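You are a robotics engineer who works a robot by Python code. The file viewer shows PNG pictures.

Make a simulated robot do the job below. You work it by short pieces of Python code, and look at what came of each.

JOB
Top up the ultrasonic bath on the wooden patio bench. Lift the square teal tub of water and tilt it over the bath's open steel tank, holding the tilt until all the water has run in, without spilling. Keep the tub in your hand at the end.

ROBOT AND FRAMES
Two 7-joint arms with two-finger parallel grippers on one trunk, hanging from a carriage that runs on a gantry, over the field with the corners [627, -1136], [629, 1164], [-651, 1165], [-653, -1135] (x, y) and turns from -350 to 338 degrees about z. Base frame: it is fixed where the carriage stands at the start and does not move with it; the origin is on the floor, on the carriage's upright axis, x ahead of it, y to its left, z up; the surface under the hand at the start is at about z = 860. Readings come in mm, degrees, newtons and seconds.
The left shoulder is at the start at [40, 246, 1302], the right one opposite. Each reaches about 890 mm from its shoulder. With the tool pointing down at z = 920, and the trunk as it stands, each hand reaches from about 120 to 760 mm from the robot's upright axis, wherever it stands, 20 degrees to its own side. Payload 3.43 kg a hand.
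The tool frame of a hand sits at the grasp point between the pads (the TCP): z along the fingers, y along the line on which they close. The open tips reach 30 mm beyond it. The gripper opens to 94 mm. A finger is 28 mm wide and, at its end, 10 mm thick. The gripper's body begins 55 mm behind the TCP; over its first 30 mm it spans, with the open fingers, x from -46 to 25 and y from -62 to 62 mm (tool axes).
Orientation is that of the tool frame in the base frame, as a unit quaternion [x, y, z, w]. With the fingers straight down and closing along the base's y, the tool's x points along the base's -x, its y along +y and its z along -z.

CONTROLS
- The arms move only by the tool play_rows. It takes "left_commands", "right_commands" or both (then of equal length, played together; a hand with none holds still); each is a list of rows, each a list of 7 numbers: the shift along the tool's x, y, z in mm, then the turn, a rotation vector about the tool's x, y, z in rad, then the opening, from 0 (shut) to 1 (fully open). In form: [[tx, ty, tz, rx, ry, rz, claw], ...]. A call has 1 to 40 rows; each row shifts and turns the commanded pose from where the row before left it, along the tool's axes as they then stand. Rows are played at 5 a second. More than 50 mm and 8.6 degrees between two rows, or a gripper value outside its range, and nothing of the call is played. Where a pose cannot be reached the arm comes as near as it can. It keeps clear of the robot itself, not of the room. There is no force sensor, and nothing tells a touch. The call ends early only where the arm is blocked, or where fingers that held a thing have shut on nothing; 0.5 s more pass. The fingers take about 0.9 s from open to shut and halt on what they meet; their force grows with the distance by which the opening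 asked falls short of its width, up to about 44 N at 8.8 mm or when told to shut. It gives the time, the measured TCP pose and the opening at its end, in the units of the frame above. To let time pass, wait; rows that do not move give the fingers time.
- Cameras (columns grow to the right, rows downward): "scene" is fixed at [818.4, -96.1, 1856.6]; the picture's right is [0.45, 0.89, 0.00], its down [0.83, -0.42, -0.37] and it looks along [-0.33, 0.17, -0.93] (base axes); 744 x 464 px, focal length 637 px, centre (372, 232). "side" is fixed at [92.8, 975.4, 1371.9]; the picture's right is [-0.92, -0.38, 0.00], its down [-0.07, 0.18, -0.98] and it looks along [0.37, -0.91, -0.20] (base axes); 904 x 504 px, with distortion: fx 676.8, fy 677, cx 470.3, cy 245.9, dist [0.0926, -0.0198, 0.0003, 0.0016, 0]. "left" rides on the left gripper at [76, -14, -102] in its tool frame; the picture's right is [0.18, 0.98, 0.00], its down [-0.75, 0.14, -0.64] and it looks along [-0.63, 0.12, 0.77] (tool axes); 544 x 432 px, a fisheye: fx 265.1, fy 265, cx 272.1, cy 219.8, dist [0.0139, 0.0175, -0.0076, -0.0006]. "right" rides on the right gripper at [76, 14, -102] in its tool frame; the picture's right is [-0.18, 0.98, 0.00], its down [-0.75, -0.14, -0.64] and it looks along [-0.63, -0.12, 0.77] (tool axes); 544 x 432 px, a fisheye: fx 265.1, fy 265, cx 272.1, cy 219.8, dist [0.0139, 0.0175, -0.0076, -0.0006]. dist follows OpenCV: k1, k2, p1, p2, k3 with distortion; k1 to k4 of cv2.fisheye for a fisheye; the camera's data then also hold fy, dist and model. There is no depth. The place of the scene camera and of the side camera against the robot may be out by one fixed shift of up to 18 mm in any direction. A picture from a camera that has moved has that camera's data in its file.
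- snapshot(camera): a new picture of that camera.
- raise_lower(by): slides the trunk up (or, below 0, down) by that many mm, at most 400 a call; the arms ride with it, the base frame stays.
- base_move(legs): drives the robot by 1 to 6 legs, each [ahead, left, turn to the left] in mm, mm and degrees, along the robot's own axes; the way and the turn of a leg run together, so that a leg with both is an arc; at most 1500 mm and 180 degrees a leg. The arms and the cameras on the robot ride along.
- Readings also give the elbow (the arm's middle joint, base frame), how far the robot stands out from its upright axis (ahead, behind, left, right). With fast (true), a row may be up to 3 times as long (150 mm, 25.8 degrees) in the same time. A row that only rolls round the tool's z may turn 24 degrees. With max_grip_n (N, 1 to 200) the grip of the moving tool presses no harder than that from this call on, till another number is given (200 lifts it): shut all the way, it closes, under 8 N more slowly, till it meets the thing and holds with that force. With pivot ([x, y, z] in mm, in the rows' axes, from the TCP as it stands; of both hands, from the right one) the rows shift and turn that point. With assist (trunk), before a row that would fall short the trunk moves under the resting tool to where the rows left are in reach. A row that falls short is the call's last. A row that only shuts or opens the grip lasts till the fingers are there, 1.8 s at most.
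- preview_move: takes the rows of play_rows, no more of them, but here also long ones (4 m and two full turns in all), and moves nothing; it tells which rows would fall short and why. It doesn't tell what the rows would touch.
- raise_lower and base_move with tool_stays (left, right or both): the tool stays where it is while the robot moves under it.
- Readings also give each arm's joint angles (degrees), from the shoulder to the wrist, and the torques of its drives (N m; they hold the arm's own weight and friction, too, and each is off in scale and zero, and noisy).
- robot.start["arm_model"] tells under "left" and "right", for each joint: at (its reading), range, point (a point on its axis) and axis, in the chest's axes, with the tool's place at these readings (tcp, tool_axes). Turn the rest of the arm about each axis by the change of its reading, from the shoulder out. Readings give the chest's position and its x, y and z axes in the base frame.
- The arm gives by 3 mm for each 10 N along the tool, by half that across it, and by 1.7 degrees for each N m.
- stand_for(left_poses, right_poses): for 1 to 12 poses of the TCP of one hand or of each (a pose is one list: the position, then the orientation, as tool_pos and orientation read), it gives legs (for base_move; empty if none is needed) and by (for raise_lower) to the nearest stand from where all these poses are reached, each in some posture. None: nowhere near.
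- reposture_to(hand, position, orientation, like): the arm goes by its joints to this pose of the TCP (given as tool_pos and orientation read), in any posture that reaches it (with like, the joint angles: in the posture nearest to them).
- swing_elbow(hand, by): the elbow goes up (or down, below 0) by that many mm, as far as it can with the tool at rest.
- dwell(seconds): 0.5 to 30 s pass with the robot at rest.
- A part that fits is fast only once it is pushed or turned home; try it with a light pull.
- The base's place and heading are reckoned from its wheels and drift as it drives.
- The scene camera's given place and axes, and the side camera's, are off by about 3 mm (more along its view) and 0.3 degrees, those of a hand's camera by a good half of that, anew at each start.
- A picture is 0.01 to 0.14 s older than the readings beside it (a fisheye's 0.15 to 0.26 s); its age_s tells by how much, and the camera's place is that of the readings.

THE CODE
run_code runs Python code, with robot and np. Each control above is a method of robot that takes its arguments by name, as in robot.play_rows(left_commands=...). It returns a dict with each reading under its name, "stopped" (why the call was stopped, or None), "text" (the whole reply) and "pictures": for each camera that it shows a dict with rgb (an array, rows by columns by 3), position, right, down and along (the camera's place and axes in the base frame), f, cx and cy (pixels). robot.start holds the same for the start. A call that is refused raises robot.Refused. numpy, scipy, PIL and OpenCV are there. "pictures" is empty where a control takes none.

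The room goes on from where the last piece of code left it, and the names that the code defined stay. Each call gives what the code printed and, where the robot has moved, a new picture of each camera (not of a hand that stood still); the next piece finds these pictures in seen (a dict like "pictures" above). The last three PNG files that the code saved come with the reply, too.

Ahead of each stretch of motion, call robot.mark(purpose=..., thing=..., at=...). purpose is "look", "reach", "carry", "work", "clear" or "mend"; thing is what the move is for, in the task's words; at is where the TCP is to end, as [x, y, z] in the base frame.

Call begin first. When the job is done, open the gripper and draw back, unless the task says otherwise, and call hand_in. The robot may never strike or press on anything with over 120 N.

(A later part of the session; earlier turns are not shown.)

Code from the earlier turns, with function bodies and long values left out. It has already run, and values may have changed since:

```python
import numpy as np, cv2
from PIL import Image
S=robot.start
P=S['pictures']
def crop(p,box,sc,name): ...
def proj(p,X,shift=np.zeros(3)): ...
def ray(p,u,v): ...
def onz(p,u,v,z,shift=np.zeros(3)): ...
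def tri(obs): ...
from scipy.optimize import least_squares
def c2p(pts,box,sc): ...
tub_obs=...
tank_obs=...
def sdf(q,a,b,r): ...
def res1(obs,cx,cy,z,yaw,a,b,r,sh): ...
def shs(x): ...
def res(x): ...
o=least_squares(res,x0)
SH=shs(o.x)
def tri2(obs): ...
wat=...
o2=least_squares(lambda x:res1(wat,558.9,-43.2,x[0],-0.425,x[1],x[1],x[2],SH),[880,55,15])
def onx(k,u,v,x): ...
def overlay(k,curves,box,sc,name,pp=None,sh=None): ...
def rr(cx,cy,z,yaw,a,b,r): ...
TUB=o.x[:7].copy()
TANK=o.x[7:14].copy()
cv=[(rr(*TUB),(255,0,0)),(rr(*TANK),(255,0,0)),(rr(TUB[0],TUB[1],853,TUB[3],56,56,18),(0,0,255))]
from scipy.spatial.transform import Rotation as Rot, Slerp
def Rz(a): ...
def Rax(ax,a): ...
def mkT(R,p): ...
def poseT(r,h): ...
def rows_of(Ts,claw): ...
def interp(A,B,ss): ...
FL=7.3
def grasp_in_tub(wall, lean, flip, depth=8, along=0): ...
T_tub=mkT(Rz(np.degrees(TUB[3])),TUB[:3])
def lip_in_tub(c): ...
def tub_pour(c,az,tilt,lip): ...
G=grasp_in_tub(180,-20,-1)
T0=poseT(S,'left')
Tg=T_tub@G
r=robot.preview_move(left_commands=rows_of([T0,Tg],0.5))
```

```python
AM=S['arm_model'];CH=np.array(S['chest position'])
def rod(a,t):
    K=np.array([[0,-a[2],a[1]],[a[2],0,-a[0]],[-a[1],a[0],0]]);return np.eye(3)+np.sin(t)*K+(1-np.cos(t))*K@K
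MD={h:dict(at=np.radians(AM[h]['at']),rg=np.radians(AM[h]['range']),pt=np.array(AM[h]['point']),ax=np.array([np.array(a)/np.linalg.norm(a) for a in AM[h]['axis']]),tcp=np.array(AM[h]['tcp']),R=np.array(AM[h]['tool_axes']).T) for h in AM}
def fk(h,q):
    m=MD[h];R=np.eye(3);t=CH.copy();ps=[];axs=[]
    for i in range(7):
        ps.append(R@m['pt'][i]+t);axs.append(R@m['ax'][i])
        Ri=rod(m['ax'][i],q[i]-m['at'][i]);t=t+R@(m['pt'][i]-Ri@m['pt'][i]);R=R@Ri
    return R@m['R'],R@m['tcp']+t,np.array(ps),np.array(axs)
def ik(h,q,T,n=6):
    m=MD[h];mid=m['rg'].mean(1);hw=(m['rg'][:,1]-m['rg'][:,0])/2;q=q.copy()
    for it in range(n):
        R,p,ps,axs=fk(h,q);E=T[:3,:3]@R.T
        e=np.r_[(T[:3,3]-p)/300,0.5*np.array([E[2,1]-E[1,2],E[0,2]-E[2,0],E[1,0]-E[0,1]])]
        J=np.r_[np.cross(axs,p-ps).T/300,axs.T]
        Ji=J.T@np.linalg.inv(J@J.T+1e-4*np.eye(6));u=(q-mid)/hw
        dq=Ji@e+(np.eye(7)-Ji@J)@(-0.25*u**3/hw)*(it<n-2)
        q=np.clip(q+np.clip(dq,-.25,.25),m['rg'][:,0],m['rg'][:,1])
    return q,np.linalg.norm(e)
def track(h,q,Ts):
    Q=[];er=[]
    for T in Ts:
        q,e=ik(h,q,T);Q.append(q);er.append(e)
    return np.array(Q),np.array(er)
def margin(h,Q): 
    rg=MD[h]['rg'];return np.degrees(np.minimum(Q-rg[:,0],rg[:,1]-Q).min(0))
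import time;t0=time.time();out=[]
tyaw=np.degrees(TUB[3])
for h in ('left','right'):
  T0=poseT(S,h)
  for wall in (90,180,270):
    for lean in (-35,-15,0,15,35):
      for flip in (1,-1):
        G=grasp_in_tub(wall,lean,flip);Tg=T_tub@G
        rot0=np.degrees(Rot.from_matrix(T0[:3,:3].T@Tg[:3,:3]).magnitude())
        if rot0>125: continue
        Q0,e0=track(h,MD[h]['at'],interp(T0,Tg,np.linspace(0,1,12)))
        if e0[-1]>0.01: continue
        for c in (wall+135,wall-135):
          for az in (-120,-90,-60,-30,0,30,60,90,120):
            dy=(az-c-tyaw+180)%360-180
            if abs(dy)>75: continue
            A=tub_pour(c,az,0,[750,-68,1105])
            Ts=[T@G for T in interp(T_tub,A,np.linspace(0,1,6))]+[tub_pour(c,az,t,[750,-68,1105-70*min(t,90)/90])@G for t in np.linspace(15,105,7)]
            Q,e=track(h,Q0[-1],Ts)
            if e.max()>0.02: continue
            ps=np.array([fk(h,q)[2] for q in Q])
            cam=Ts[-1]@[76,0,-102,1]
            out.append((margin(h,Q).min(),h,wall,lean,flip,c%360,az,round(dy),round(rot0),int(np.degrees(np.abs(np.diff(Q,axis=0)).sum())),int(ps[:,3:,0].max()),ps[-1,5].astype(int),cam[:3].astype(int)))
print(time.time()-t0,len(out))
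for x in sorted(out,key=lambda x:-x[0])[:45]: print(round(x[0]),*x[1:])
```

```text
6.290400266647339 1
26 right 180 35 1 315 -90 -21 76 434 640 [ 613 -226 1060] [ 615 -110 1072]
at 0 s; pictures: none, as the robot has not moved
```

```python
t0=time.time();out=[];ng=0
for h in ('left','right'):
  T0=poseT(S,h)
  for wall in (90,180,270):
    for lean in (-45,-30,0,30,45):
      for flip in (1,-1):
        G=grasp_in_tub(wall,lean,flip);Tg=T_tub@G
        rot0=np.degrees(Rot.from_matrix(T0[:3,:3].T@Tg[:3,:3]).magnitude())
        if rot0>135: continue
        Q0,e0=track(h,MD[h]['at'],interp(T0,Tg,np.linspace(0,1,14))+[Tg])
        print(h,wall,lean,flip,round(rot0),e0.max().round(3),e0[-1].round(3),np.degrees(Q0[-1]).round())
        if e0[-1]>0.01: continue
        for c in (wall+135,wall-135):
          for az in (-150,-120,-90,-60,-30,0,30,60,90,120,150):
            dy=(az-c-tyaw+180)%360-180
            if abs(dy)>100: continue
            A=tub_pour(c,az,0,[750,-68,1105])
            Ts=[T@G for T in interp(T_tub,A,np.linspace(0,1,6))]+[tub_pour(c,az,t,[750,-68,1105-70*min(t,90)/90])@G for t in np.linspace(15,105,7)]
            Q,e=track(h,Q0[-1],Ts)
            if e.max()>0.02: continue
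            ps=np.array([fk(h,q)[2] for q in Q])
            cam=Ts[-1]@[76,0,-102,1]
            out.append((margin(h,Q).min(),h,wall,lean,flip,c%360,az,round(dy),round(rot0),int(np.degrees(np.abs(np.diff(Q,axis=0)).sum())),int(ps[:,3:,0].max()),ps[-1,5].astype(int),cam[:3].astype(int),np.degrees(Q[-1]).astype(int)))
print(time.time()-t0,len(out))
for x in sorted(out,key=lambda x:-x[0])[:45]: print(round(x[0]),*x[1:])
```

```text
left 90 -45 1 53 0.888 0.879 [  84.   -9. -135.   16.    4.  101.  172.]
left 90 -30 1 40 0.718 0.606 [  66.  -23. -147.    2.   -7.  113.  166.]
left 90 0 1 25 0.0 0.0 [  88.   -2. -118.   50.  -63.   22.  122.]
left 90 30 1 38 0.0 0.0 [ 75.  22. -97.  84. -46. -23. 119.]
left 90 45 1 50 0.0 0.0 [ 66.  29. -94.  92. -25. -35. 105.]
left 180 -45 1 76 0.265 0.182 [ 49.  13. -45.  62. -83.  -6. 172.]
left 180 -45 -1 123 0.0 0.0 [  78.   23. -105.   76.  -39.   29.   33.]
left 180 -30 1 70 0.385 0.301 [ 47.   9. -41.  69. -84. -27. 172.]
left 180 -30 -1 119 0.0 0.0 [  83.   19. -109.   81.  -44.   16.   39.]
left 180 0 1 66 0.647 0.123 [  24.  -23.    1.   78.  -76. -113.  147.]
left 180 0 -1 115 0.0 0.0 [  94.    3. -119.   82.  -57.    1.   57.]
left 180 30 1 74 0.868 0.0 [  32.   -7.  -45.   78.  -37. -113.  144.]
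left 180 30 -1 115 0.011 0.0 [  94.  -22. -131.   67.  -76.    1.   67.]
left 180 45 1 81 0.92 0.051 [  39.   -7.  -60.   71.  -29. -115.  147.]
left 180 45 -1 117 0.318 0.286 [  85.  -23. -136.   50.  -84.   -4.   64.]
left 270 -45 -1 53 0.0 0.0 [  70.    7. -100.   87.  -40.  -56.  119.]
left 270 -30 -1 40 0.0 0.0 [  78.   -2. -102.   76.  -61.  -37.  135.]
left 270 0 -1 25 0.145 0.144 [  87.  -23. -127.   37.  -70.   21.  134.]
left 270 30 -1 38 0.873 0.796 [  84.  -20. -147.   16.   -2.   90.  172.]
left 270 45 -1 50 0.931 0.931 [  76.   -9. -147.   17.   -2.  101.  158.]
right 90 -45 1 53 0.991 0.965 [  87.   -9. -133.   23.    8.   83.  172.]
right 90 -30 1 40 0.752 0.752 [  80.  -18. -147.   16.  -19.   87.  172.]
right 90 0 1 25 0.048 0.044 [  86.  -23. -144.   26.  -66.   42.  172.]
right 90 30 1 38 0.201 0.0 [ 74. -10. -93.  47. -82. -42. 171.]
right 90 45 1 50 0.299 0.0 [ 64.  -8. -81.  53. -81. -74. 167.]
right 180 -45 1 76 0.92 0.919 [ 105.  -23. -147.   49.  -38.   80.  117.]
right 180 -45 -1 123 1.069 0.56 [  70.  -23.  -27.    2.  -58. -107.  172.]
right 180 -30 1 70 0.216 0.216 [  88.  -23. -147.   40.  -83.   38.   90.]
right 180 -30 -1 119 1.107 0.844 [ 72. -23. -35.   2. -84. -89. 172.]
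right 180 0 1 66 0.0 0.0 [  94.    3. -120.   83.  -63.    1.  105.]
right 180 0 -1 115 1.026 0.0 [  20.  -11.  -20.   89.  -28. -108.  164.]
right 180 30 1 74 0.0 0.0 [  78.   30. -103.  101.  -41.  -20.   83.]
right 180 30 -1 115 0.868 0.041 [  8. -23.   5. 100. -49. -88. 156.]
right 180 45 1 81 0.0 0.0 [ 66.  39. -97. 103. -24. -18.  66.]
right 180 45 -1 117 0.736 0.072 [ 10. -23.  17.  96. -79. -72. 172.]
right 270 -45 -1 53 0.396 0.0 [ 44.  24. -65.  99. -62. -85. 150.]
right 270 -30 -1 40 0.266 0.087 [ 61.  24. -77.  94. -82. -56. 172.]
right 270 0 -1 25 0.064 0.002 [  82.   24. -101.   82.  -68.   -4.  172.]
right 270 30 -1 38 0.0 0.0 [  87.    9. -122.   51.  -67.   48.  157.]
right 270 45 -1 50 0.037 0.03 [  86.   -1. -147.   37.  -45.   84.  167.]
9.030975341796875 14
33 right 180 45 1 315 -90 -21 81 411 628 [ 597 -200 1047] [ 614  -88 1072] [ 35  15 -30  67  -1  39 100]
21 right 180 30 1 315 -90 -21 74 449 646 [ 622 -237 1068] [ 617 -121 1073] [ 43  21 -37  62 -12  45 100]
20 right 180 45 1 315 -60 9 81 410 695 [ 684 -259 1047] [ 642 -153 1072] [ 62  10 -46  22 -20  81 109]
18 left 270 -45 -1 135 60 -51 53 479 691 [ 679  123 1048] [ 642   17 1072] [ 61  -2 -51  20   0  74 120]
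13 right 180 45 1 315 -120 -51 81 563 680 [ 551 -107 1047] [ 621  -18 1072] [ 39  12 -56  70  46  15  98]
11 right 270 -45 -1 135 150 39 53 752 750 [ 558 -133 1047] [ 664 -175 1072] [ 60  19 -98  62  72  -9  -1]
8 left 180 -45 -1 45 90 69 123 492 628 [ 597   65 1047] [ 614  -47 1072] [ 41   2 -40  58   7  37  96]
8 left 270 -45 -1 135 90 -21 53 474 628 [ 597   65 1047] [ 614  -47 1072] [ 40   1 -36  58   2  37  92]
7 right 90 45 1 225 -120 39 50 542 680 [ 551 -107 1047] [ 621  -18 1072] [ 38  12 -54  71  44  15  97]
7 right 90 45 1 225 -90 69 50 505 628 [ 597 -200 1047] [ 614  -88 1072] [ 35  14 -29  67  -2  39  98]
7 right 90 45 1 225 -60 99 50 621 695 [ 684 -259 1047] [ 642 -153 1072] [ 62  10 -46  22 -20  81 109]
3 right 270 -45 -1 135 90 -21 53 422 628 [ 597   64 1047] [ 614  -47 1072] [  77  -18 -130   28  -23 -105   74]
1 right 90 30 1 225 -90 69 38 484 646 [ 622 -237 1068] [ 617 -121 1073] [ 43  20 -35  62 -15  45  98]
1 left 90 45 1 225 -120 39 50 427 680 [ 551 -107 1047] [ 621  -18 1072] [  85  -21 -143   42  -16  -96   84]
at 0 s; pictures: none, as the robot has not moved
```

```python
def sm(s): s=np.clip(s,0,1);return s*s*(3-2*s)
def tr(x,y,z): return mkT(np.eye(3),[x,y,z])
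LEAN=35;C=315;AZ=-82;LIP=np.array([748,-70.])
G=grasp_in_tub(180,LEAN,1,depth=8,along=6);Tg=T_tub@G;Tpre=Tg@tr(0,0,-85)
T0=poseT(S,'right')
def lipz(t):
    a=np.radians(t);return TANK[2]+np.interp(t,[0,40,70,90,110],[28,12,14,24,26])+max(0,69*np.cos(a)-6*np.sin(a))
def bez(p,s): return (1-s)**3*p[0]+3*(1-s)**2*s*p[1]+3*(1-s)*s*s*p[2]+s**3*p[3]
N=16;ss=sm(np.arange(N+1)/N)
reach=interp(T0,Tpre,ss)
cp=[T0[:3,3],T0[:3,3]*2/3+Tpre[:3,3]/3,(Tpre@tr(0,0,-110))[:3,3],Tpre[:3,3]]
for T,s in zip(reach,ss): T[:3,3]=bez(cp,s)
rr_=rows_of(reach,1-0.5*ss[1:])
print(np.linalg.norm(np.array(rr_)[:,:3],axis=1).max(),np.degrees(np.linalg.norm(np.array(rr_)[:,3:6],axis=1).max()))
pour=[tub_pour(C,AZ,t,[*LIP,lipz(t)])@G for t in np.linspace(0,110,12)]
full=reach+[Tg,tr(-5,0,90)@Tg,tr(0,0,175)@Tg]+pour
print(robot.preview_move(right_commands=rows_of(full,0.5))['text'])
Q,e=track('right',MD['right']['at'],full)
hand=np.array([[x,y,z,1] for x in(-46,25) for y in(-62,62) for z in(-55,-85,-125)]+[[76+a,14+b,-102+c,1] for a in(-22,22) for b in(-22,22) for c in(-22,22)]+[[50*np.cos(a),50*np.sin(a),z,1] for a in np.arange(8)*np.pi/4 for z in(-140,-190,-230)])
for q,T,ee in list(zip(Q,full,e))[14:]:
    H=(T@hand.T).T;ps=fk('right',q)[2]
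    print(np.degrees(q).round(),round(ee,3),T[:3,3].round(),'elbow',ps[3].round(),'w',ps[4].round(),'low',H[H[:,2].argmin(),:3].round())
```

```text
39.736767315316335 7.061267766702723
every row is in reach
[  87.   44. -103.  119.  -43.  -19.   91.] 0.0 [466. -70. 996.] elbow [ 303. -461. 1283.] w [ 400. -201. 1217.] low [ 375. -165. 1004.]
[  83.   44. -101.  117.  -43.  -19.   86.] 0.0 [469. -65. 988.] elbow [ 301. -460. 1267.] w [ 404. -202. 1205.] low [ 382. -163.  993.]
[ 81.  44. -98. 117. -43. -20.  83.] 0.0 [470. -63. 985.] elbow [ 299. -461. 1257.] w [ 405. -203. 1200.] low [ 384. -163.  989.]
[ 72.  35. -98. 103. -37. -21.  75.] 0.0 [498. -22. 915.] elbow [ 320. -414. 1208.] w [ 434. -165. 1128.] low [ 413. -122.  920.]
[ 79.  37. -91. 111. -50. -20.  86.] 0.0 [ 493.  -22. 1005.] elbow [ 324. -424. 1248.] w [ 429. -161. 1222.] low [ 408. -122. 1010.]
[ 88.  37. -86. 113. -59. -13.  95.] 0.0 [ 498.  -22. 1090.] elbow [ 330. -424. 1296.] w [ 426. -156. 1310.] low [ 413. -122. 1095.]
[ 92.  10. -91.  63. -55.  -5.  87.] 0.0 [ 682.   47. 1092.] elbow [ 378. -272. 1312.] w [ 572.  -63. 1311.] low [ 576.  -32. 1097.]
[ 89.  15. -86.  67. -50.  -2.  88.] 0.0 [ 682.   46. 1108.] elbow [ 375. -301. 1297.] w [ 574.  -98. 1307.] low [ 576.  -32. 1102.]
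[ 85.  19. -82.  69. -46.   2.  88.] 0.0 [ 682.   42. 1121.] elbow [ 369. -327. 1278.] w [ 575. -131. 1296.] low [ 611.  -61. 1099.]
[ 80.  23. -77.  71. -41.   6.  88.] 0.0 [ 683.   34. 1132.] elbow [ 360. -348. 1255.] w [ 576. -163. 1278.] low [ 612.  -63. 1093.]
[ 75.  25. -72.  72. -36.  11.  89.] 0.0 [ 685.   23. 1138.] elbow [ 350. -364. 1230.] w [ 575. -192. 1253.] low [ 612.  -67. 1086.]
[ 70.  27. -67.  72. -32.  17.  90.] 0.0 [ 687.    9. 1146.] elbow [ 339. -376. 1206.] w [ 574. -218. 1228.] low [ 613.  -71. 1081.]
[ 64.  28. -62.  71. -28.  24.  91.] 0.0 [ 689.   -8. 1150.] elbow [ 327. -382. 1182.] w [ 573. -240. 1198.] low [ 614.  -75. 1074.]
[ 59.  28. -57.  69. -24.  31.  92.] 0.0 [ 692.  -27. 1150.] elbow [ 315. -382. 1157.] w [ 571. -257. 1164.] low [ 599. -122. 1064.]
[ 54.  27. -51.  66. -21.  38.  94.] 0.0 [ 695.  -48. 1150.] elbow [ 305. -376. 1135.] w [ 569. -270. 1133.] low [ 599. -126. 1051.]
[ 50.  24. -45.  63. -19.  44.  96.] 0.0 [ 698.  -69. 1152.] elbow [ 296. -366. 1115.] w [ 567. -279. 1105.] low [ 619. -253. 1029.]
[ 46.  21. -39.  59. -17.  50.  99.] 0.0 [ 701.  -91. 1153.] elbow [ 289. -352. 1098.] w [ 565. -283. 1078.] low [ 618. -251. 1001.]
[ 44.  18. -33.  54. -17.  57. 101.] 0.0 [ 704. -112. 1149.] elbow [ 285. -334. 1085.] w [ 563. -283. 1052.] low [ 617. -244.  975.]
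at 0 s; pictures: scene, side
```

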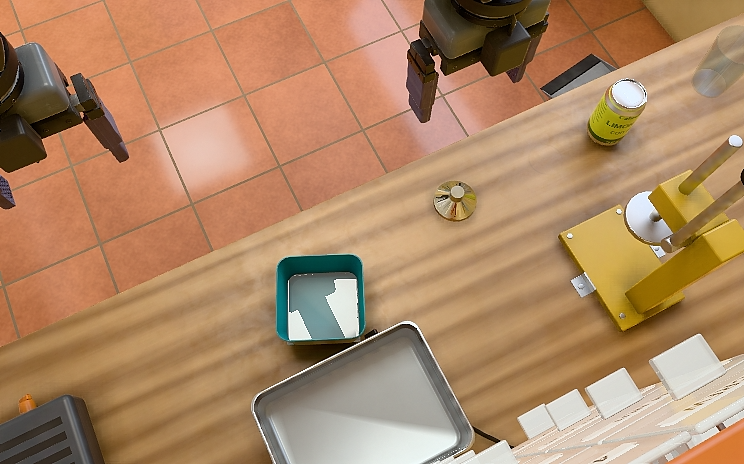

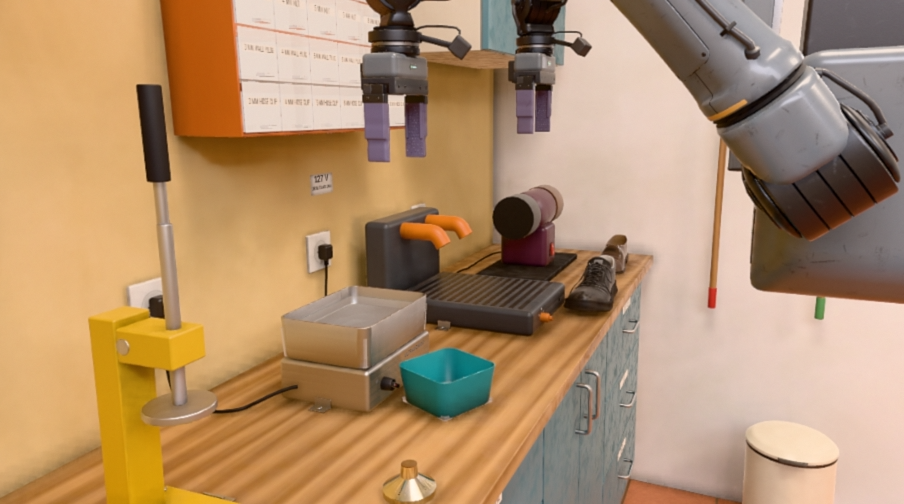

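```python
def dtank(H):
    d2=np.maximum(sdf(H[:,:2]-TANK[:2],TANK[4]+3,TANK[5]+3,TANK[6]),0);return np.hypot(d2,np.maximum(H[:,2]-TANK[2],0)).min()
for lean in (15,22,28,35):
  for az in (-75,-82,-90):
    G_=grasp_in_tub(180,lean,1,depth=8,along=5);Tg_=T_tub@G_
    pour=[tub_pour(C,az,t,[*LIP,lipz(t)])@G_ for t in np.linspace(0,108,12)]
    full=interp(T0,Tg_,np.linspace(0,1,14))+[tr(-5,0,90)@Tg_,tr(0,0,175)@Tg_]+pour
    Q,e=track('right',MD['right']['at'],full)
    print(lean,az,e.max().round(3),margin('right',Q[13:]).round(),round(min(dtank((T@hand.T).T) for T in pour)),(pour[-1]@[0,0,-190,1]).round())
```

```text
15 -75 0.002 [63. 15. 30. 12. 17. 23. 52.] 43 [ 703. -288. 1077.    1.]
15 -82 0.016 [63.  8. 24. 31. 17. 42. 65.] 42 [ 677. -281. 1077.    1.]
15 -90 0.167 [63.  0. 11. 15. 17. 57. 65.] 41 [ 648. -269. 1077.    1.]
22 -75 0.0 [68. 24. 36. 26. 20. 34. 68.] 34 [ 685. -280. 1064.    1.]
22 -82 0.001 [68. 19. 36. 37. 20. 49. 68.] 33 [ 660. -271. 1064.    1.]
22 -90 0.016 [68. 12. 34. 33. 20. 62. 68.] 33 [ 633. -257. 1064.    1.]
28 -75 0.0 [72. 30. 39. 34. 23. 42. 71.] 28 [ 671. -272. 1054.    1.]
28 -82 0.0 [72. 26. 39. 34. 23. 55. 71.] 28 [ 647. -261. 1054.    1.]
28 -90 0.003 [72. 20. 39. 34. 23. 65. 70.] 28 [ 621. -245. 1054.    1.]
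35 -75 0.0 [77. 36. 43. 31. 28. 50. 72.] 22 [ 654. -259. 1043.    1.]
35 -82 0.0 [77. 32. 43. 31. 28. 60. 70.] 22 [ 632. -246. 1043.    1.]
35 -90 0.0 [77. 28. 43. 31. 28. 69. 69.] 22 [ 608. -229. 1043.    1.]
at 0 s; pictures: none, as the robot has not moved
```

```python
LEAN=25;AZ=-78
G=grasp_in_tub(180,LEAN,1,depth=8,along=4);Tg=T_tub@G;Tpre=Tg@tr(0,0,-75)
N=16;ss=sm(np.arange(N+1)/N)
reach=interp(T0,Tpre,ss)
cp=[T0[:3,3],T0[:3,3]*2/3+Tpre[:3,3]/3,(Tpre@tr(0,0,-110))[:3,3],Tpre[:3,3]]
for T,s in zip(reach,ss): T[:3,3]=bez(cp,s)
pour=[tub_pour(C,AZ,t,[*LIP,lipz(t)])@G for t in np.linspace(0,110,12)]
pv=robot.preview_move(right_commands=rows_of(reach+[Tg,tr(-5,0,90)@Tg,tr(0,0,175)@Tg]+pour,0.5))['text'];print(pv)
if pv.startswith('every row'):
    robot.mark(purpose='reach',thing='square teal tub of water',at=Tg[:3,3].round(1).tolist())
    r=robot.play_rows(right_commands=rows_of(reach,1-0.5*ss[1:]));print(r['text']);Tcmd=Tpre.copy()
    print(Tpre[:3,3],Rot.from_matrix(Tpre[:3,:3]).as_quat())
```

```text
every row is in reach
clock: 3.5
left_tool_pos: [533.4, 158.3, 1328.6]
left_orientation: [0.0, 1.0, 0.0, 0.0]
left_gripper_width: 94.1
left_joint angles: [141.9, 11.4, -130.5, 74.3, -83.6, 55.0, 136.9]
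left_joint torques: [18.86, 0.13, 5.53, -8.66, -0.13, -0.01, -0.01]
left_elbow: [264.1, 289.7, 1551.9]
right_tool_pos: [475.6, -46.3, 983.5]
right_orientation: [-0.54, 0.811, 0.068, 0.215]
right_gripper_width: 47.9
right_joint angles: [106.0, 26.6, -125.6, 112.9, -36.4, -10.6, 103.7]
right_joint torques: [27.29, -0.01, 5.16, -1.41, 0.5, -0.23, -0.06]
right_elbow: [344.1, -375.2, 1370.7]
right joints allow a turn about the tool's z of: [80.0, -280.0]
trunk travel left (down, up): [-455.0, 326.0]
robot x, y, heading: [-1.2, 0.3, -0.0]
stands out: [589.0, 94.0, 373.0, 453.0]
chest position: [-0.7, -0.1, 1303.5]
chest axes: [[1.0, 0.0, 0.0], [0.0, 1.0, 0.0], [0.0, 0.0, 1.0]]
[478.06 -45.78 982.89] [-0.54  0.81  0.06  0.22]
at 4 s; pictures: scene, right, side
```

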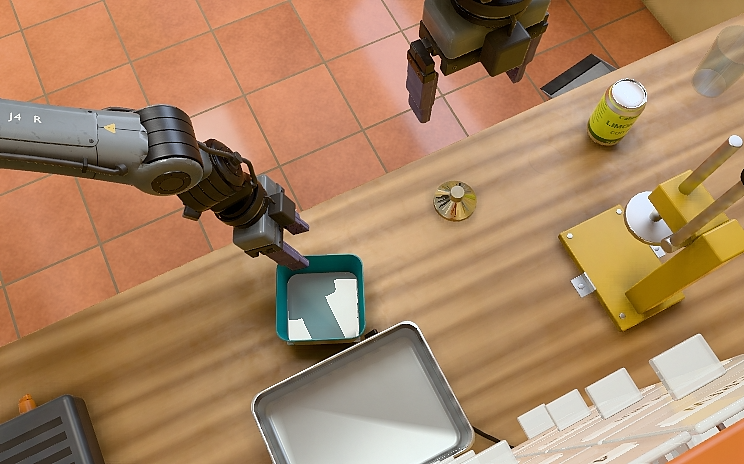

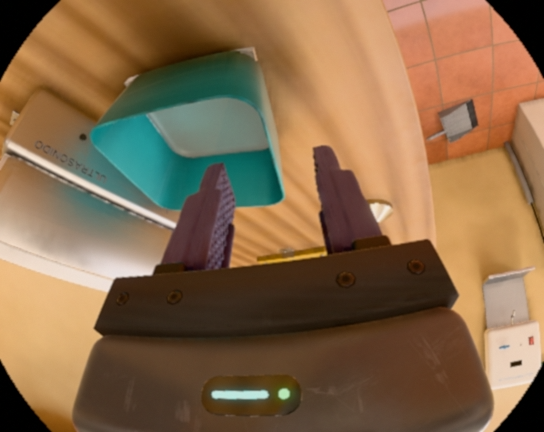

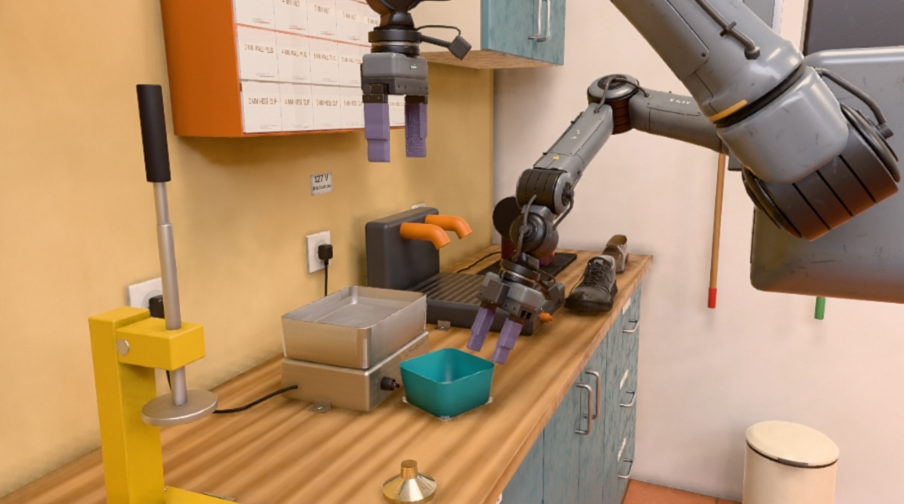

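```python
P1=dict(seen)
print({a:b for a,b in P1['right'].items() if a!='rgb'})
cv=[(rr(*TUB),(255,0,0)),(rr(TUB[0],TUB[1],855,TUB[3],56,56,18),(0,0,255))]
def dens(C,n=8): 
    C=np.r_[C,C[:1]];return np.concatenate([np.linspace(a,b,n,endpoint=False) for a,b in zip(C[:-1],C[1:])])
overlay('right',[(dens(c),k) for c,k in cv]+[(dens(rr(*TANK)),(255,0,0))],(70,30,310,230),5,'a.png',P1['right'],np.zeros(3))
Tm=poseT(r,'right')
tips=[((Tm@np.array([[x,s*y,30,1] for x,y in[(-14,24),(14,24),(14,34),(-14,34)]]).T).T[:,:3],(0,255,0)) for s in(1,-1)]
overlay('side',cv+tips,(385,290,545,430),6,'b.png',P1['side'])
overlay('scene',cv+tips,(230,190,390,360),6,'c.png',P1['scene'])
```

```text
{'position': array([ 410.9, -140.6, 1041.1]), 'right': array([-0.83,  0.56, -0.04]), 'down': array([0.2 , 0.36, 0.91]), 'along': array([ 0.52,  0.75, -0.41]), 'f': 265.1, 'cx': 272.1, 'cy': 219.8, 'fy': 265.0, 'dist': array([ 0.01,  0.02, -0.01, -0.  ]), 'model': 'fisheye', 'age_s': 0.165}
at 4 s; pictures: a.png, b.png, c.png
```

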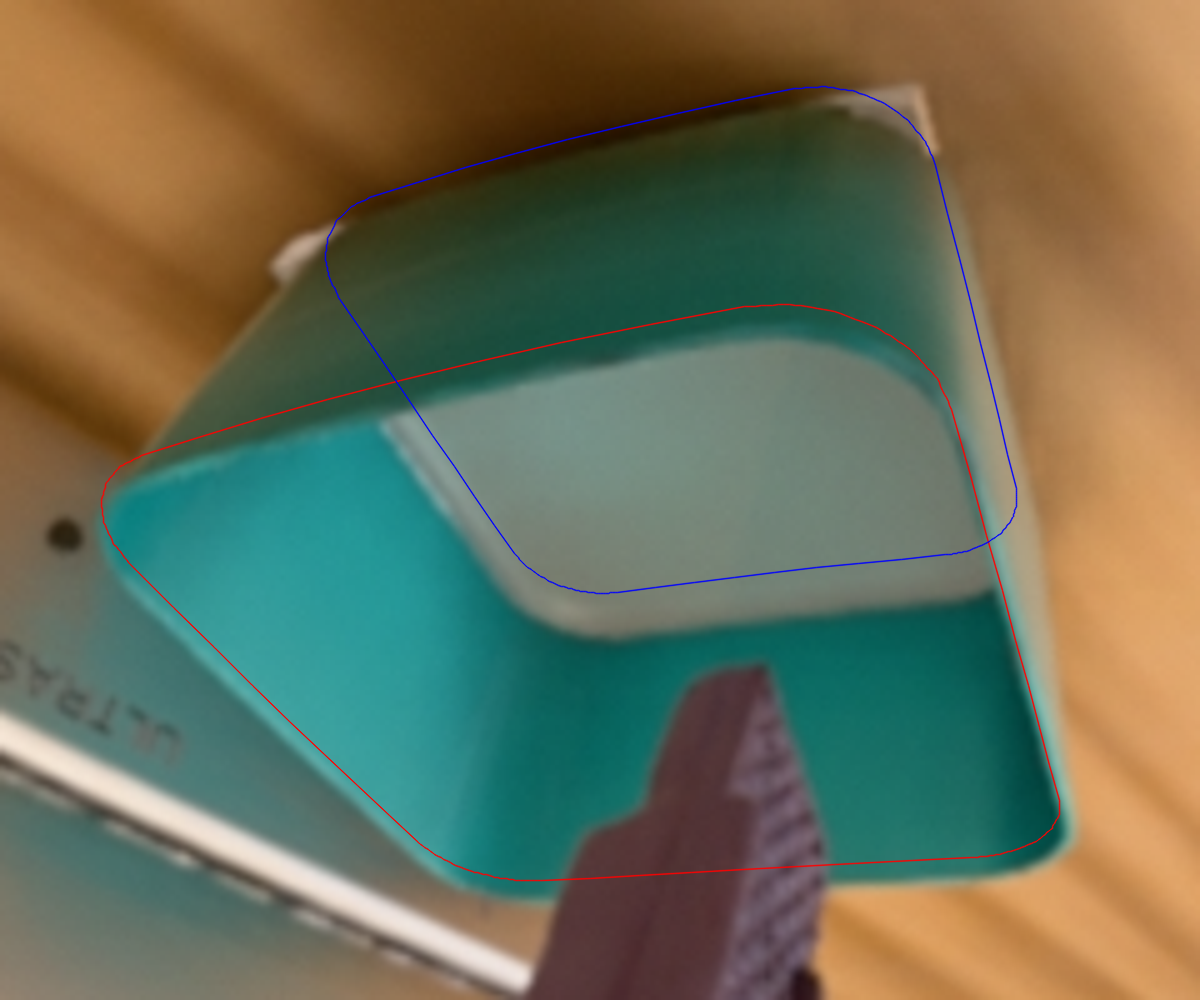

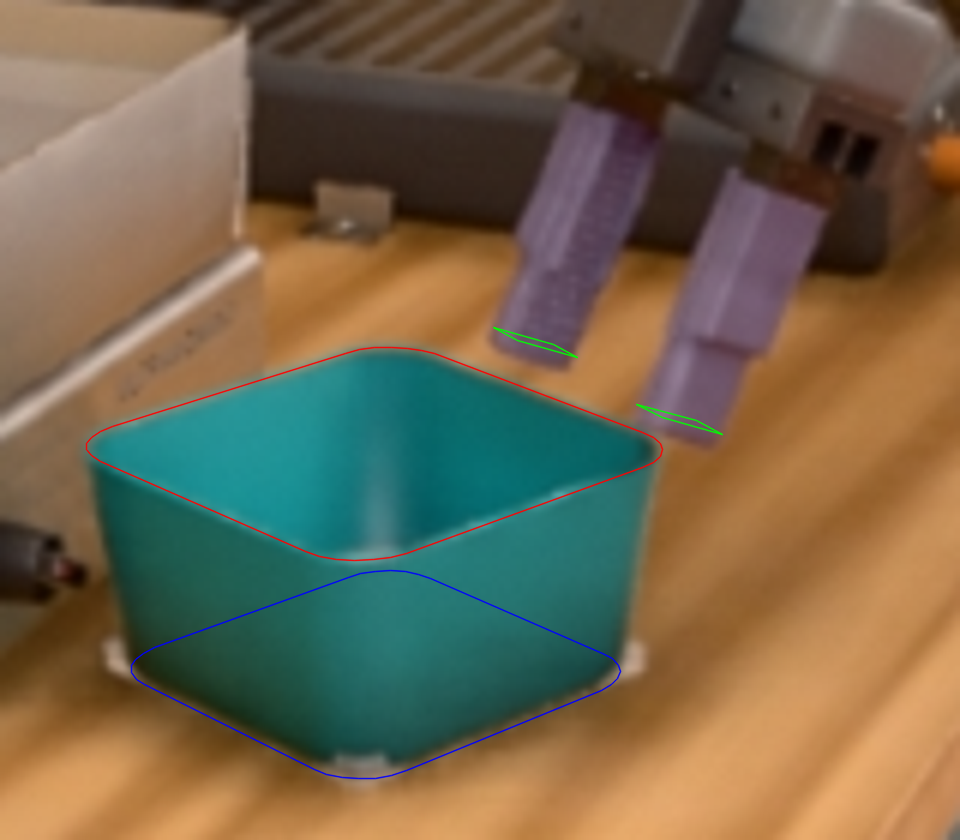

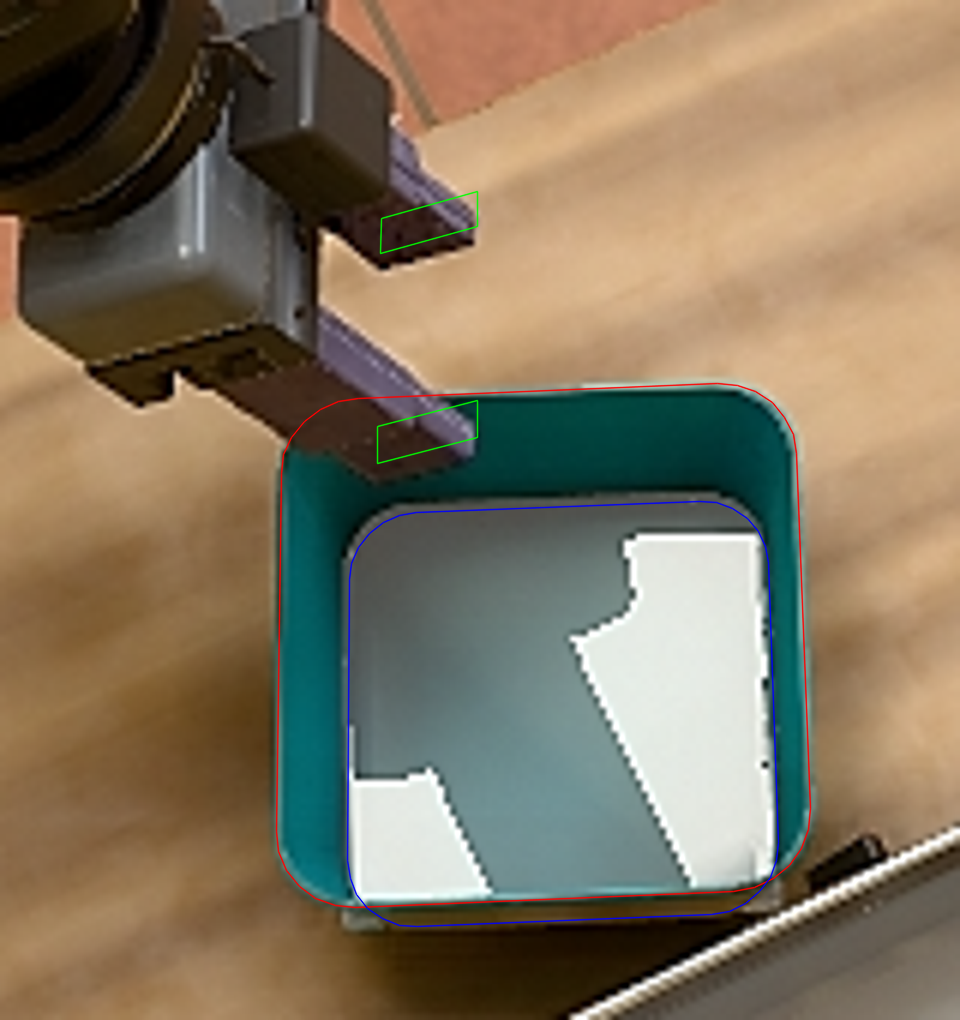

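```python
P['r1']=P1['right']
tub_obs['r1']=c2p([(103,530),(125,488),(200,460),(330,428),(480,387),(620,355),(770,333),(850,348),(920,385),(955,440),(985,540),(1020,660),(1068,820),(1055,860),(1000,878),(850,884),(520,897),(450,882),(330,785),(200,660),(125,585)],(70,30),5)
tipobs={'side':(c2p([(530,352),(678,432)],(385,290),6),[[0,-29,30,1],[0,29,30,1]]),'scene':(c2p([(425,468),(428,256)],(230,190),6),[[0,-34,30,1],[0,24,30,1]])}
def shs(x): return {'scene':x[14:17]+x[17:20],'side':x[14:17]+x[20:23],'left':x[23:26],'right':x[26:29],'r1':x[29:32]}
def res(x):
    sh=shs(x)
    tp=[((proj(P[k],(Tm@np.array(v[1]).T).T[:,:3],sh[k])-v[0])*1.5).ravel() for k,v in tipobs.items()]
    return np.r_[res1(tub_obs,*x[:7],sh),res1(tank_obs,*x[7:14],sh),x[14:17]/10,x[17:23]/6,x[23:29]/3,x[29:32]/1.5,np.concatenate(tp)]
o3=least_squares(res,np.r_[o.x,0,0,0])
print(o3.x[:7],np.degrees(o3.x[3]));print(o3.x[7:14],np.degrees(o3.x[10]));print(shs(o3.x));print(np.abs(o3.fun).max(),o3.fun.std())
SH=shs(o3.x);TUB=o3.x[:7].copy();TANK=o3.x[7:14].copy()
wat['r1']=c2p([(385,428),(440,510),(505,598),(560,630),(620,638),(780,618),(950,602)],(70,30),5)
o2=least_squares(lambda x:res1(wat,TUB[0],TUB[1],x[0],TUB[3],x[1],x[1],x[2],SH),[880,55,15]);print('water',o2.x,o2.fun.std())
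print('flare',np.degrees(np.arctan((TUB[4]-1-o2.x[1])/(TUB[2]-o2.x[0]))))
print('corner',tri2([('r1',*c2p([(920,88)],(70,30),5)[0]),('side',*c2p([(965,597)],(385,335),9)[0])]))
```

```text
[556.74 -41.68 927.89  -0.42  64.67  64.44  19.56] -24.334919963092368
[ 748.71  -66.63 1007.34    0.     88.31  118.6    19.78] 0.15782614991035043
{'scene': array([  2.73,   7.16, -19.28]), 'side': array([  2.13,  -1.97, -12.14]), 'left': array([-3.3 ,  0.63,  1.53]), 'right': array([0.45, 2.1 , 2.23]), 'r1': array([-0.86,  0.73, -0.35])}
1.8545544976885608 0.621543195995456
water [867.6   56.25  19.35] 0.7926193385704965
flare 7.020929794208843
corner (array([482.98, -69.06, 860.92]), [0.6, 0.6])
at 4 s; pictures: none, as the robot has not moved
```

```python
FL=7.1
T_tub=mkT(Rz(np.degrees(TUB[3])),TUB[:3])
G=grasp_in_tub(180,LEAN,1,depth=8,along=4);Tg=T_tub@G
Tnow=interp(Tm,Tpre,[0.3])[0]
path=interp(Tnow,Tg,sm(np.arange(7)/6))
robot.mark(purpose='reach',thing='square teal tub of water',at=Tg[:3,3].round(1).tolist())
r=robot.play_rows(right_commands=rows_of(path,[.5,.5,.45,.4,.35,.3])+[[0,0,0,0,0,0,0]])
print(r['text']);print(Tg[:3,3],Rot.from_matrix(Tg[:3,:3]).as_quat().round(3).tolist())
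```

```text
clock: 5.5
left_tool_pos: [533.5, 158.3, 1328.7]
left_orientation: [0.0, 1.0, 0.0, 0.0]
left_gripper_width: 94.1
left_joint angles: [141.9, 11.4, -130.5, 74.3, -83.6, 55.0, 136.9]
left_joint torques: [18.51, 1.02, 5.51, -8.38, -0.05, -0.05, 0.03]
left_elbow: [264.1, 289.7, 1551.9]
right_tool_pos: [498.1, -19.3, 919.6]
right_orientation: [-0.54, 0.812, 0.065, 0.214]
right_gripper_width: 6.9
right_joint angles: [96.7, 20.1, -126.0, 101.4, -32.8, -12.1, 99.5]
right_joint torques: [27.98, -0.31, 5.2, -1.33, 0.44, -0.18, -0.08]
right_elbow: [367.9, -342.6, 1320.2]
right joints allow a turn about the tool's z of: [90.0, -280.0]
trunk travel left (down, up): [-455.0, 326.0]
robot x, y, heading: [-1.2, 0.3, -0.0]
stands out: [589.0, 94.0, 373.0, 415.0]
chest position: [-0.6, -0.1, 1303.5]
chest axes: [[1.0, 0.0, 0.0001], [0.0, 1.0, 0.0], [-0.0001, 0.0, 1.0]]
[497.07 -19.08 919.95] [-0.54, 0.812, 0.066, 0.214]
at 6 s; pictures: scene, right, side
```

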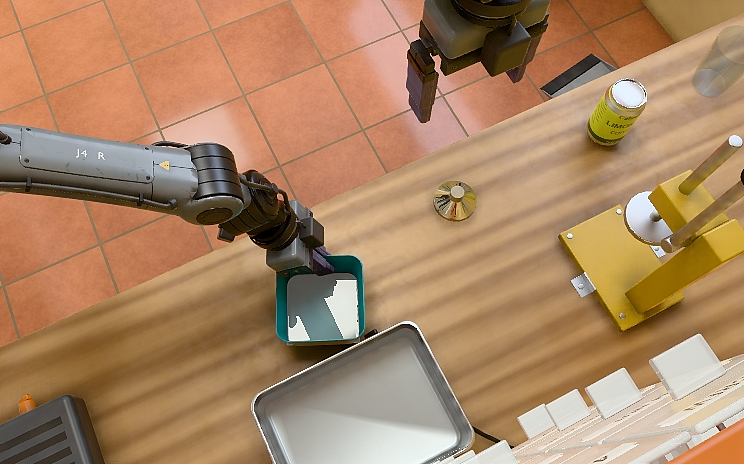

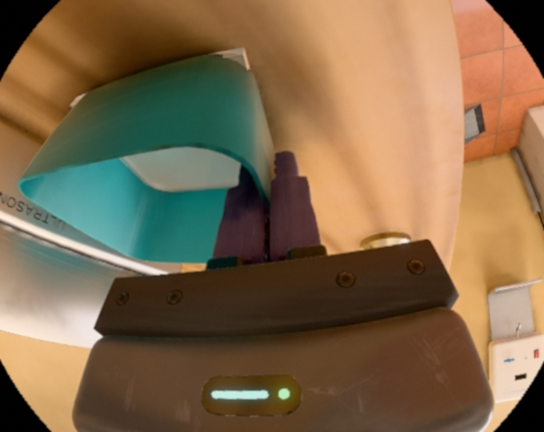

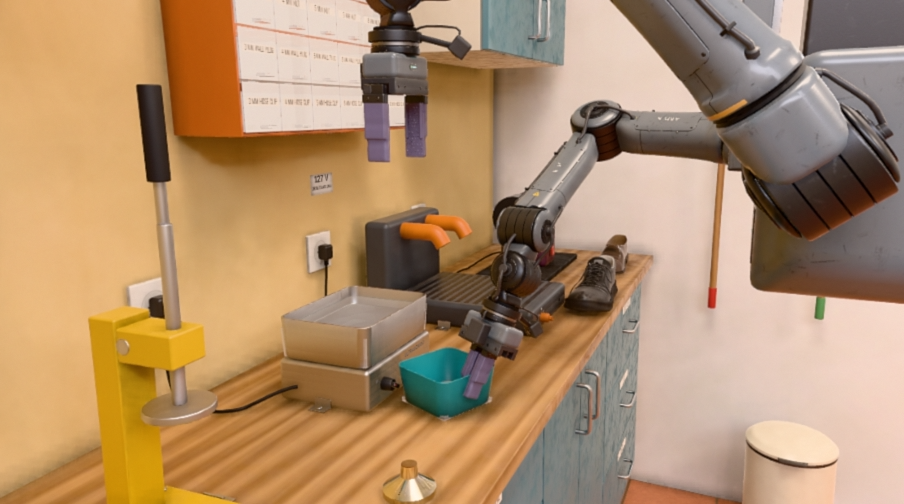

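```python
P2=dict(seen);Tgm=poseT(r,'right')
Gm=np.linalg.inv(T_tub)@Tgm
def tubcurves(Tt):
    a=dens(rr(0,0,0,0,TUB[4],TUB[5],TUB[6]));b=dens(rr(0,0,-68,0,56,56,19))
    return [((Tt[:3,:3]@c.T).T+Tt[:3,3],k) for c,k in[(a,(255,0,0)),(b,(0,0,255))]]
overlay('right',tubcurves(T_tub),(0,30,340,290),3,'a.png',P2['right'],np.zeros(3))
im=P2['right']['rgb'][120:280,200:340].astype(float);Image.fromarray((255*(im/255)**0.55).astype(np.uint8)).resize((840,960),Image.BICUBIC).save('b.png')
overlay('side',tubcurves(T_tub),(385,290,545,430),6,'c.png',P2['side'])
```

```text
at 6 s; pictures: a.png, b.png, c.png
```

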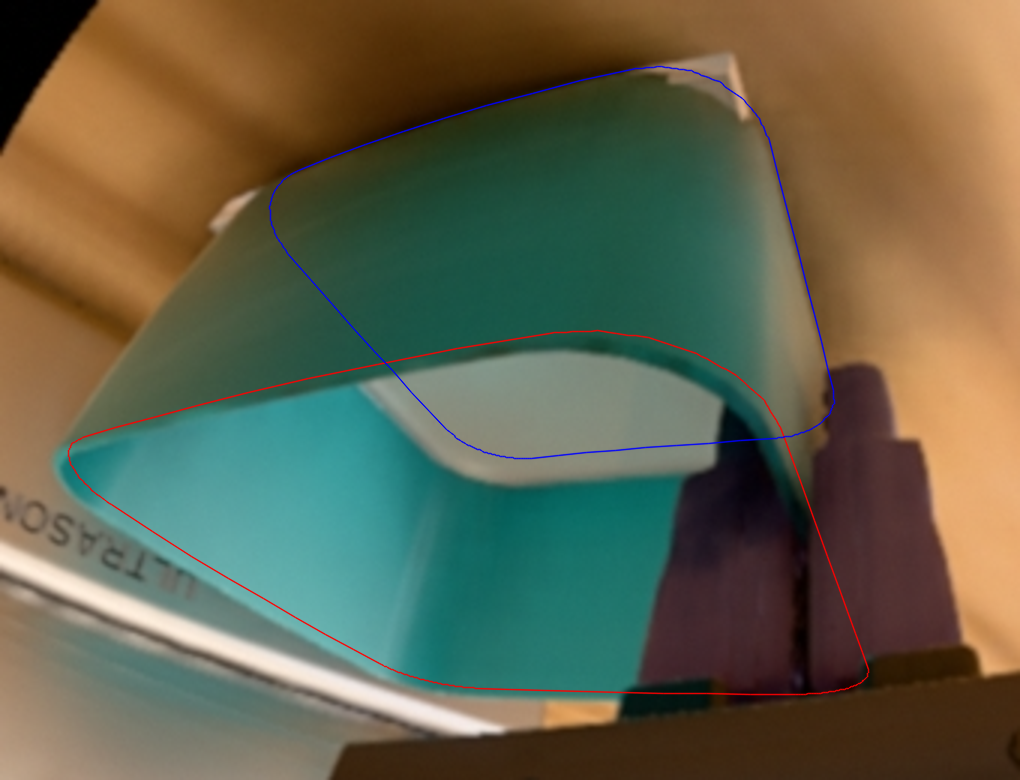

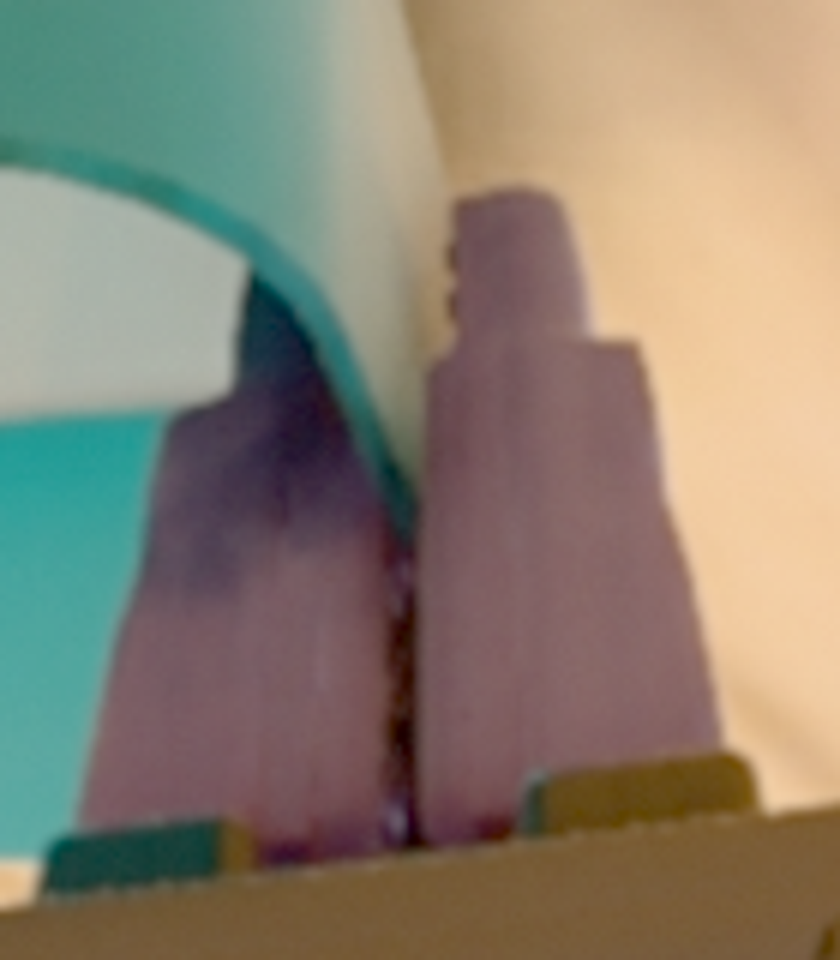

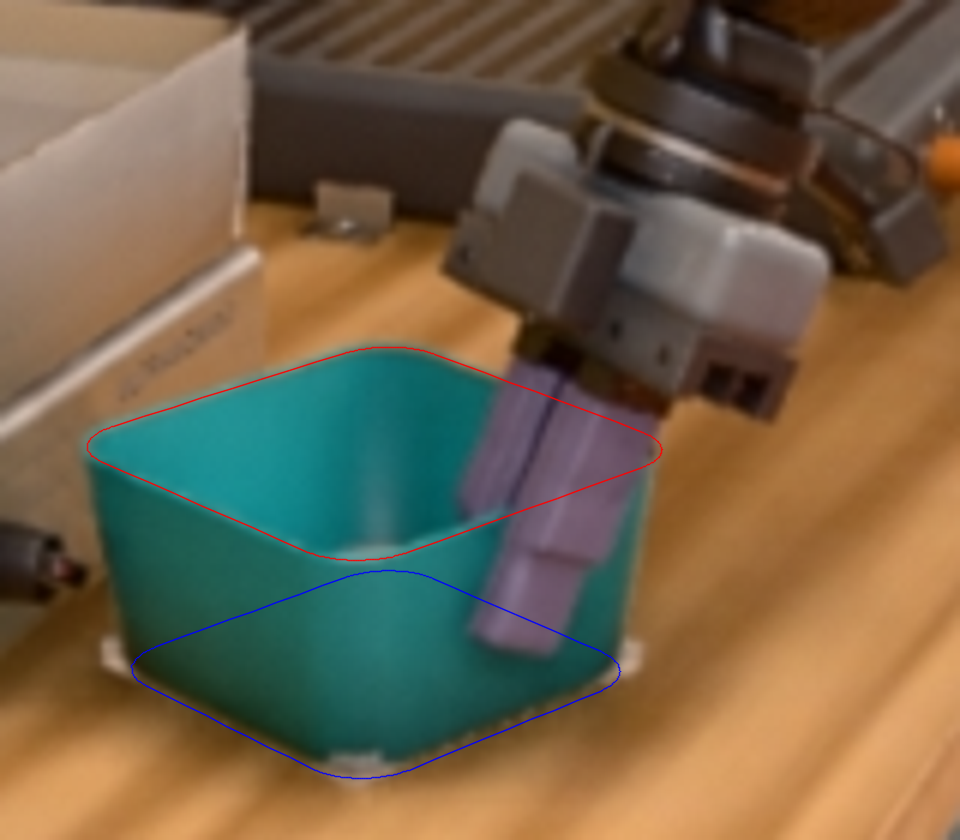

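```python
LIP=np.array([745,-66.])
Tp0=tub_pour(C,AZ,0,[*LIP,lipz(0)])@G
print(Tp0[:3,3])
Tl=tr(0,0,Tp0[2,3]-Tg[2,3])@Tg
path=interp(Tg,Tl,sm(np.arange(11)/10))
robot.mark(purpose='carry',thing='square teal tub of water',at=Tp0[:3,3].round(1).tolist())
r=robot.play_rows(right_commands=rows_of(path,0));print(r['text']);Tcmd=Tl
```

```text
[ 672.08   46.86 1096.41]
clock: 7.9
left_tool_pos: [533.4, 158.3, 1328.7]
left_orientation: [0.0, 1.0, 0.0, 0.0]
left_gripper_width: 94.1
left_joint angles: [141.9, 11.4, -130.5, 74.3, -83.7, 55.0, 136.9]
left_joint torques: [18.42, 0.25, 5.61, -8.43, -0.05, -0.06, 0.01]
left_elbow: [264.1, 289.7, 1551.9]
right_tool_pos: [498.5, -19.7, 1096.6]
right_orientation: [-0.54, 0.812, 0.065, 0.214]
right_gripper_width: 6.8
right_joint angles: [114.9, 25.4, -115.1, 110.6, -47.6, 1.5, 109.4]
right_joint torques: [27.24, -0.38, 5.9, -3.38, 0.44, -0.52, -0.11]
right_elbow: [334.0, -364.0, 1424.2]
right joints allow a turn about the tool's z of: [70.0, -290.0]
trunk travel left (down, up): [-455.0, 326.0]
robot x, y, heading: [-1.2, 0.3, -0.0]
stands out: [589.0, 94.0, 373.0, 439.0]
chest position: [-0.7, -0.1, 1303.4]
chest axes: [[1.0, 0.0, 0.0], [0.0, 1.0, 0.0], [0.0, 0.0, 1.0]]
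at 8 s; pictures: scene, right, side
```

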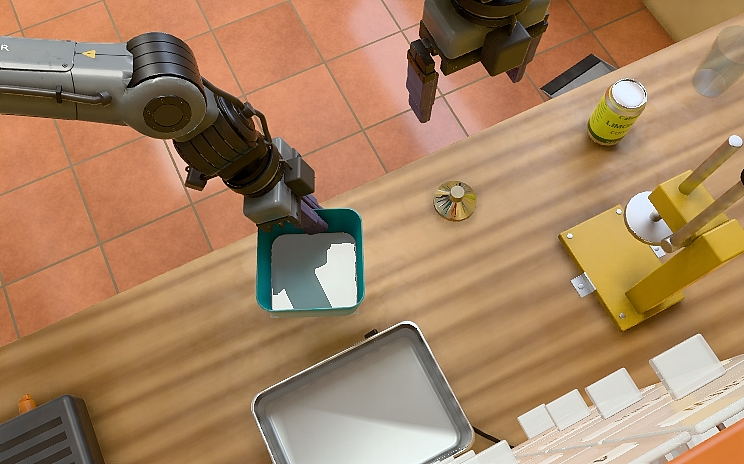

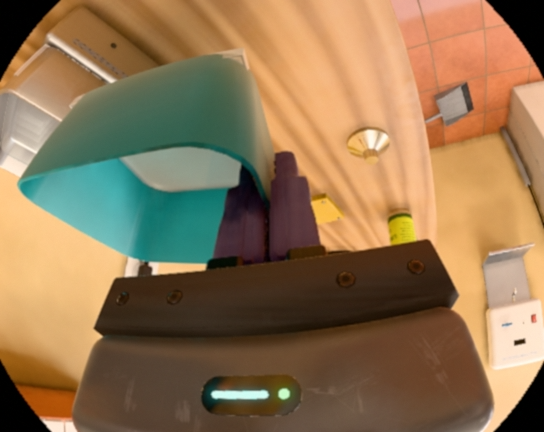

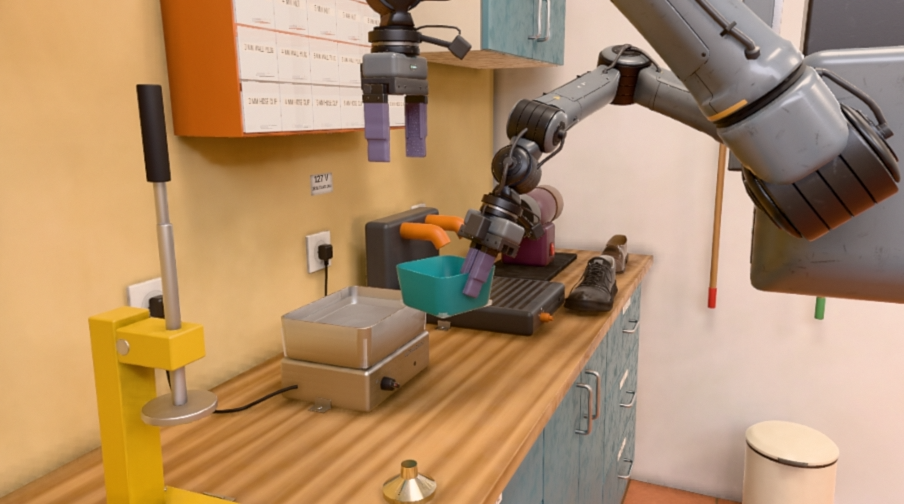

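```python
Tt0=Tl@np.linalg.inv(G);lip0=(Tt0@np.r_[lip_in_tub(C),1])[:3];az0=np.degrees(TUB[3])+C-360
path=[]
for i in range(17):
    s=sm(i/12);t=28*sm((i-7)/9)
    xy=lip0[:2]*(1-s)+LIP*s
    path.append(tub_pour(C,az0*(1-s)+AZ*s,t,[*xy,lipz(t)])@G)
print(np.abs(path[0]-Tl).max())
def PP(t): return tub_pour(C,AZ,t,[*LIP,lipz(t)])@G
pv=robot.preview_move(right_commands=rows_of(path+[PP(t) for t in np.linspace(35,110,14)],0))['text'];print(pv)
if pv.startswith('every row'):
    robot.mark(purpose='carry',thing='square teal tub of water',at=path[-1][:3,3].round(1).tolist())
    r=robot.play_rows(right_commands=rows_of(path,0));print(r['text']);Tcmd=path[-1];print(Tcmd[:3,3])
```

```text
2.4868995751603507e-14
every row is in reach
clock: 11.5
left_tool_pos: [533.4, 158.5, 1328.7]
left_orientation: [0.0, 1.0, 0.0, 0.0]
left_gripper_width: 94.1
left_joint angles: [142.0, 11.3, -130.6, 74.2, -83.7, 55.1, 136.8]
left_joint torques: [18.54, 0.28, 5.65, -8.16, -0.03, -0.09, 0.02]
left_elbow: [263.9, 289.6, 1556.0]
right_tool_pos: [674.5, 37.3, 1134.3]
right_orientation: [-0.409, 0.824, 0.271, 0.284]
right_gripper_width: 6.8
right_joint angles: [99.8, 17.0, -106.1, 67.1, -33.5, 24.0, 103.5]
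right_joint torques: [35.18, 0.3, 6.3, -2.76, 1.44, -0.02, -0.09]
right_elbow: [368.5, -316.3, 1350.5]
right joints allow a turn about the tool's z of: [110.0, -310.0]
trunk travel left (down, up): [-455.0, 326.0]
robot x, y, heading: [-1.2, 0.3, -0.0]
stands out: [713.0, 94.0, 372.0, 397.0]
chest position: [-0.9, 0.6, 1301.2]
chest axes: [[1.0, 0.0, -0.0001], [0.0, 1.0, 0.0001], [0.0001, -0.0001, 1.0]]
[ 674.36   36.13 1134.19]
at 12 s; pictures: scene, right, side
```

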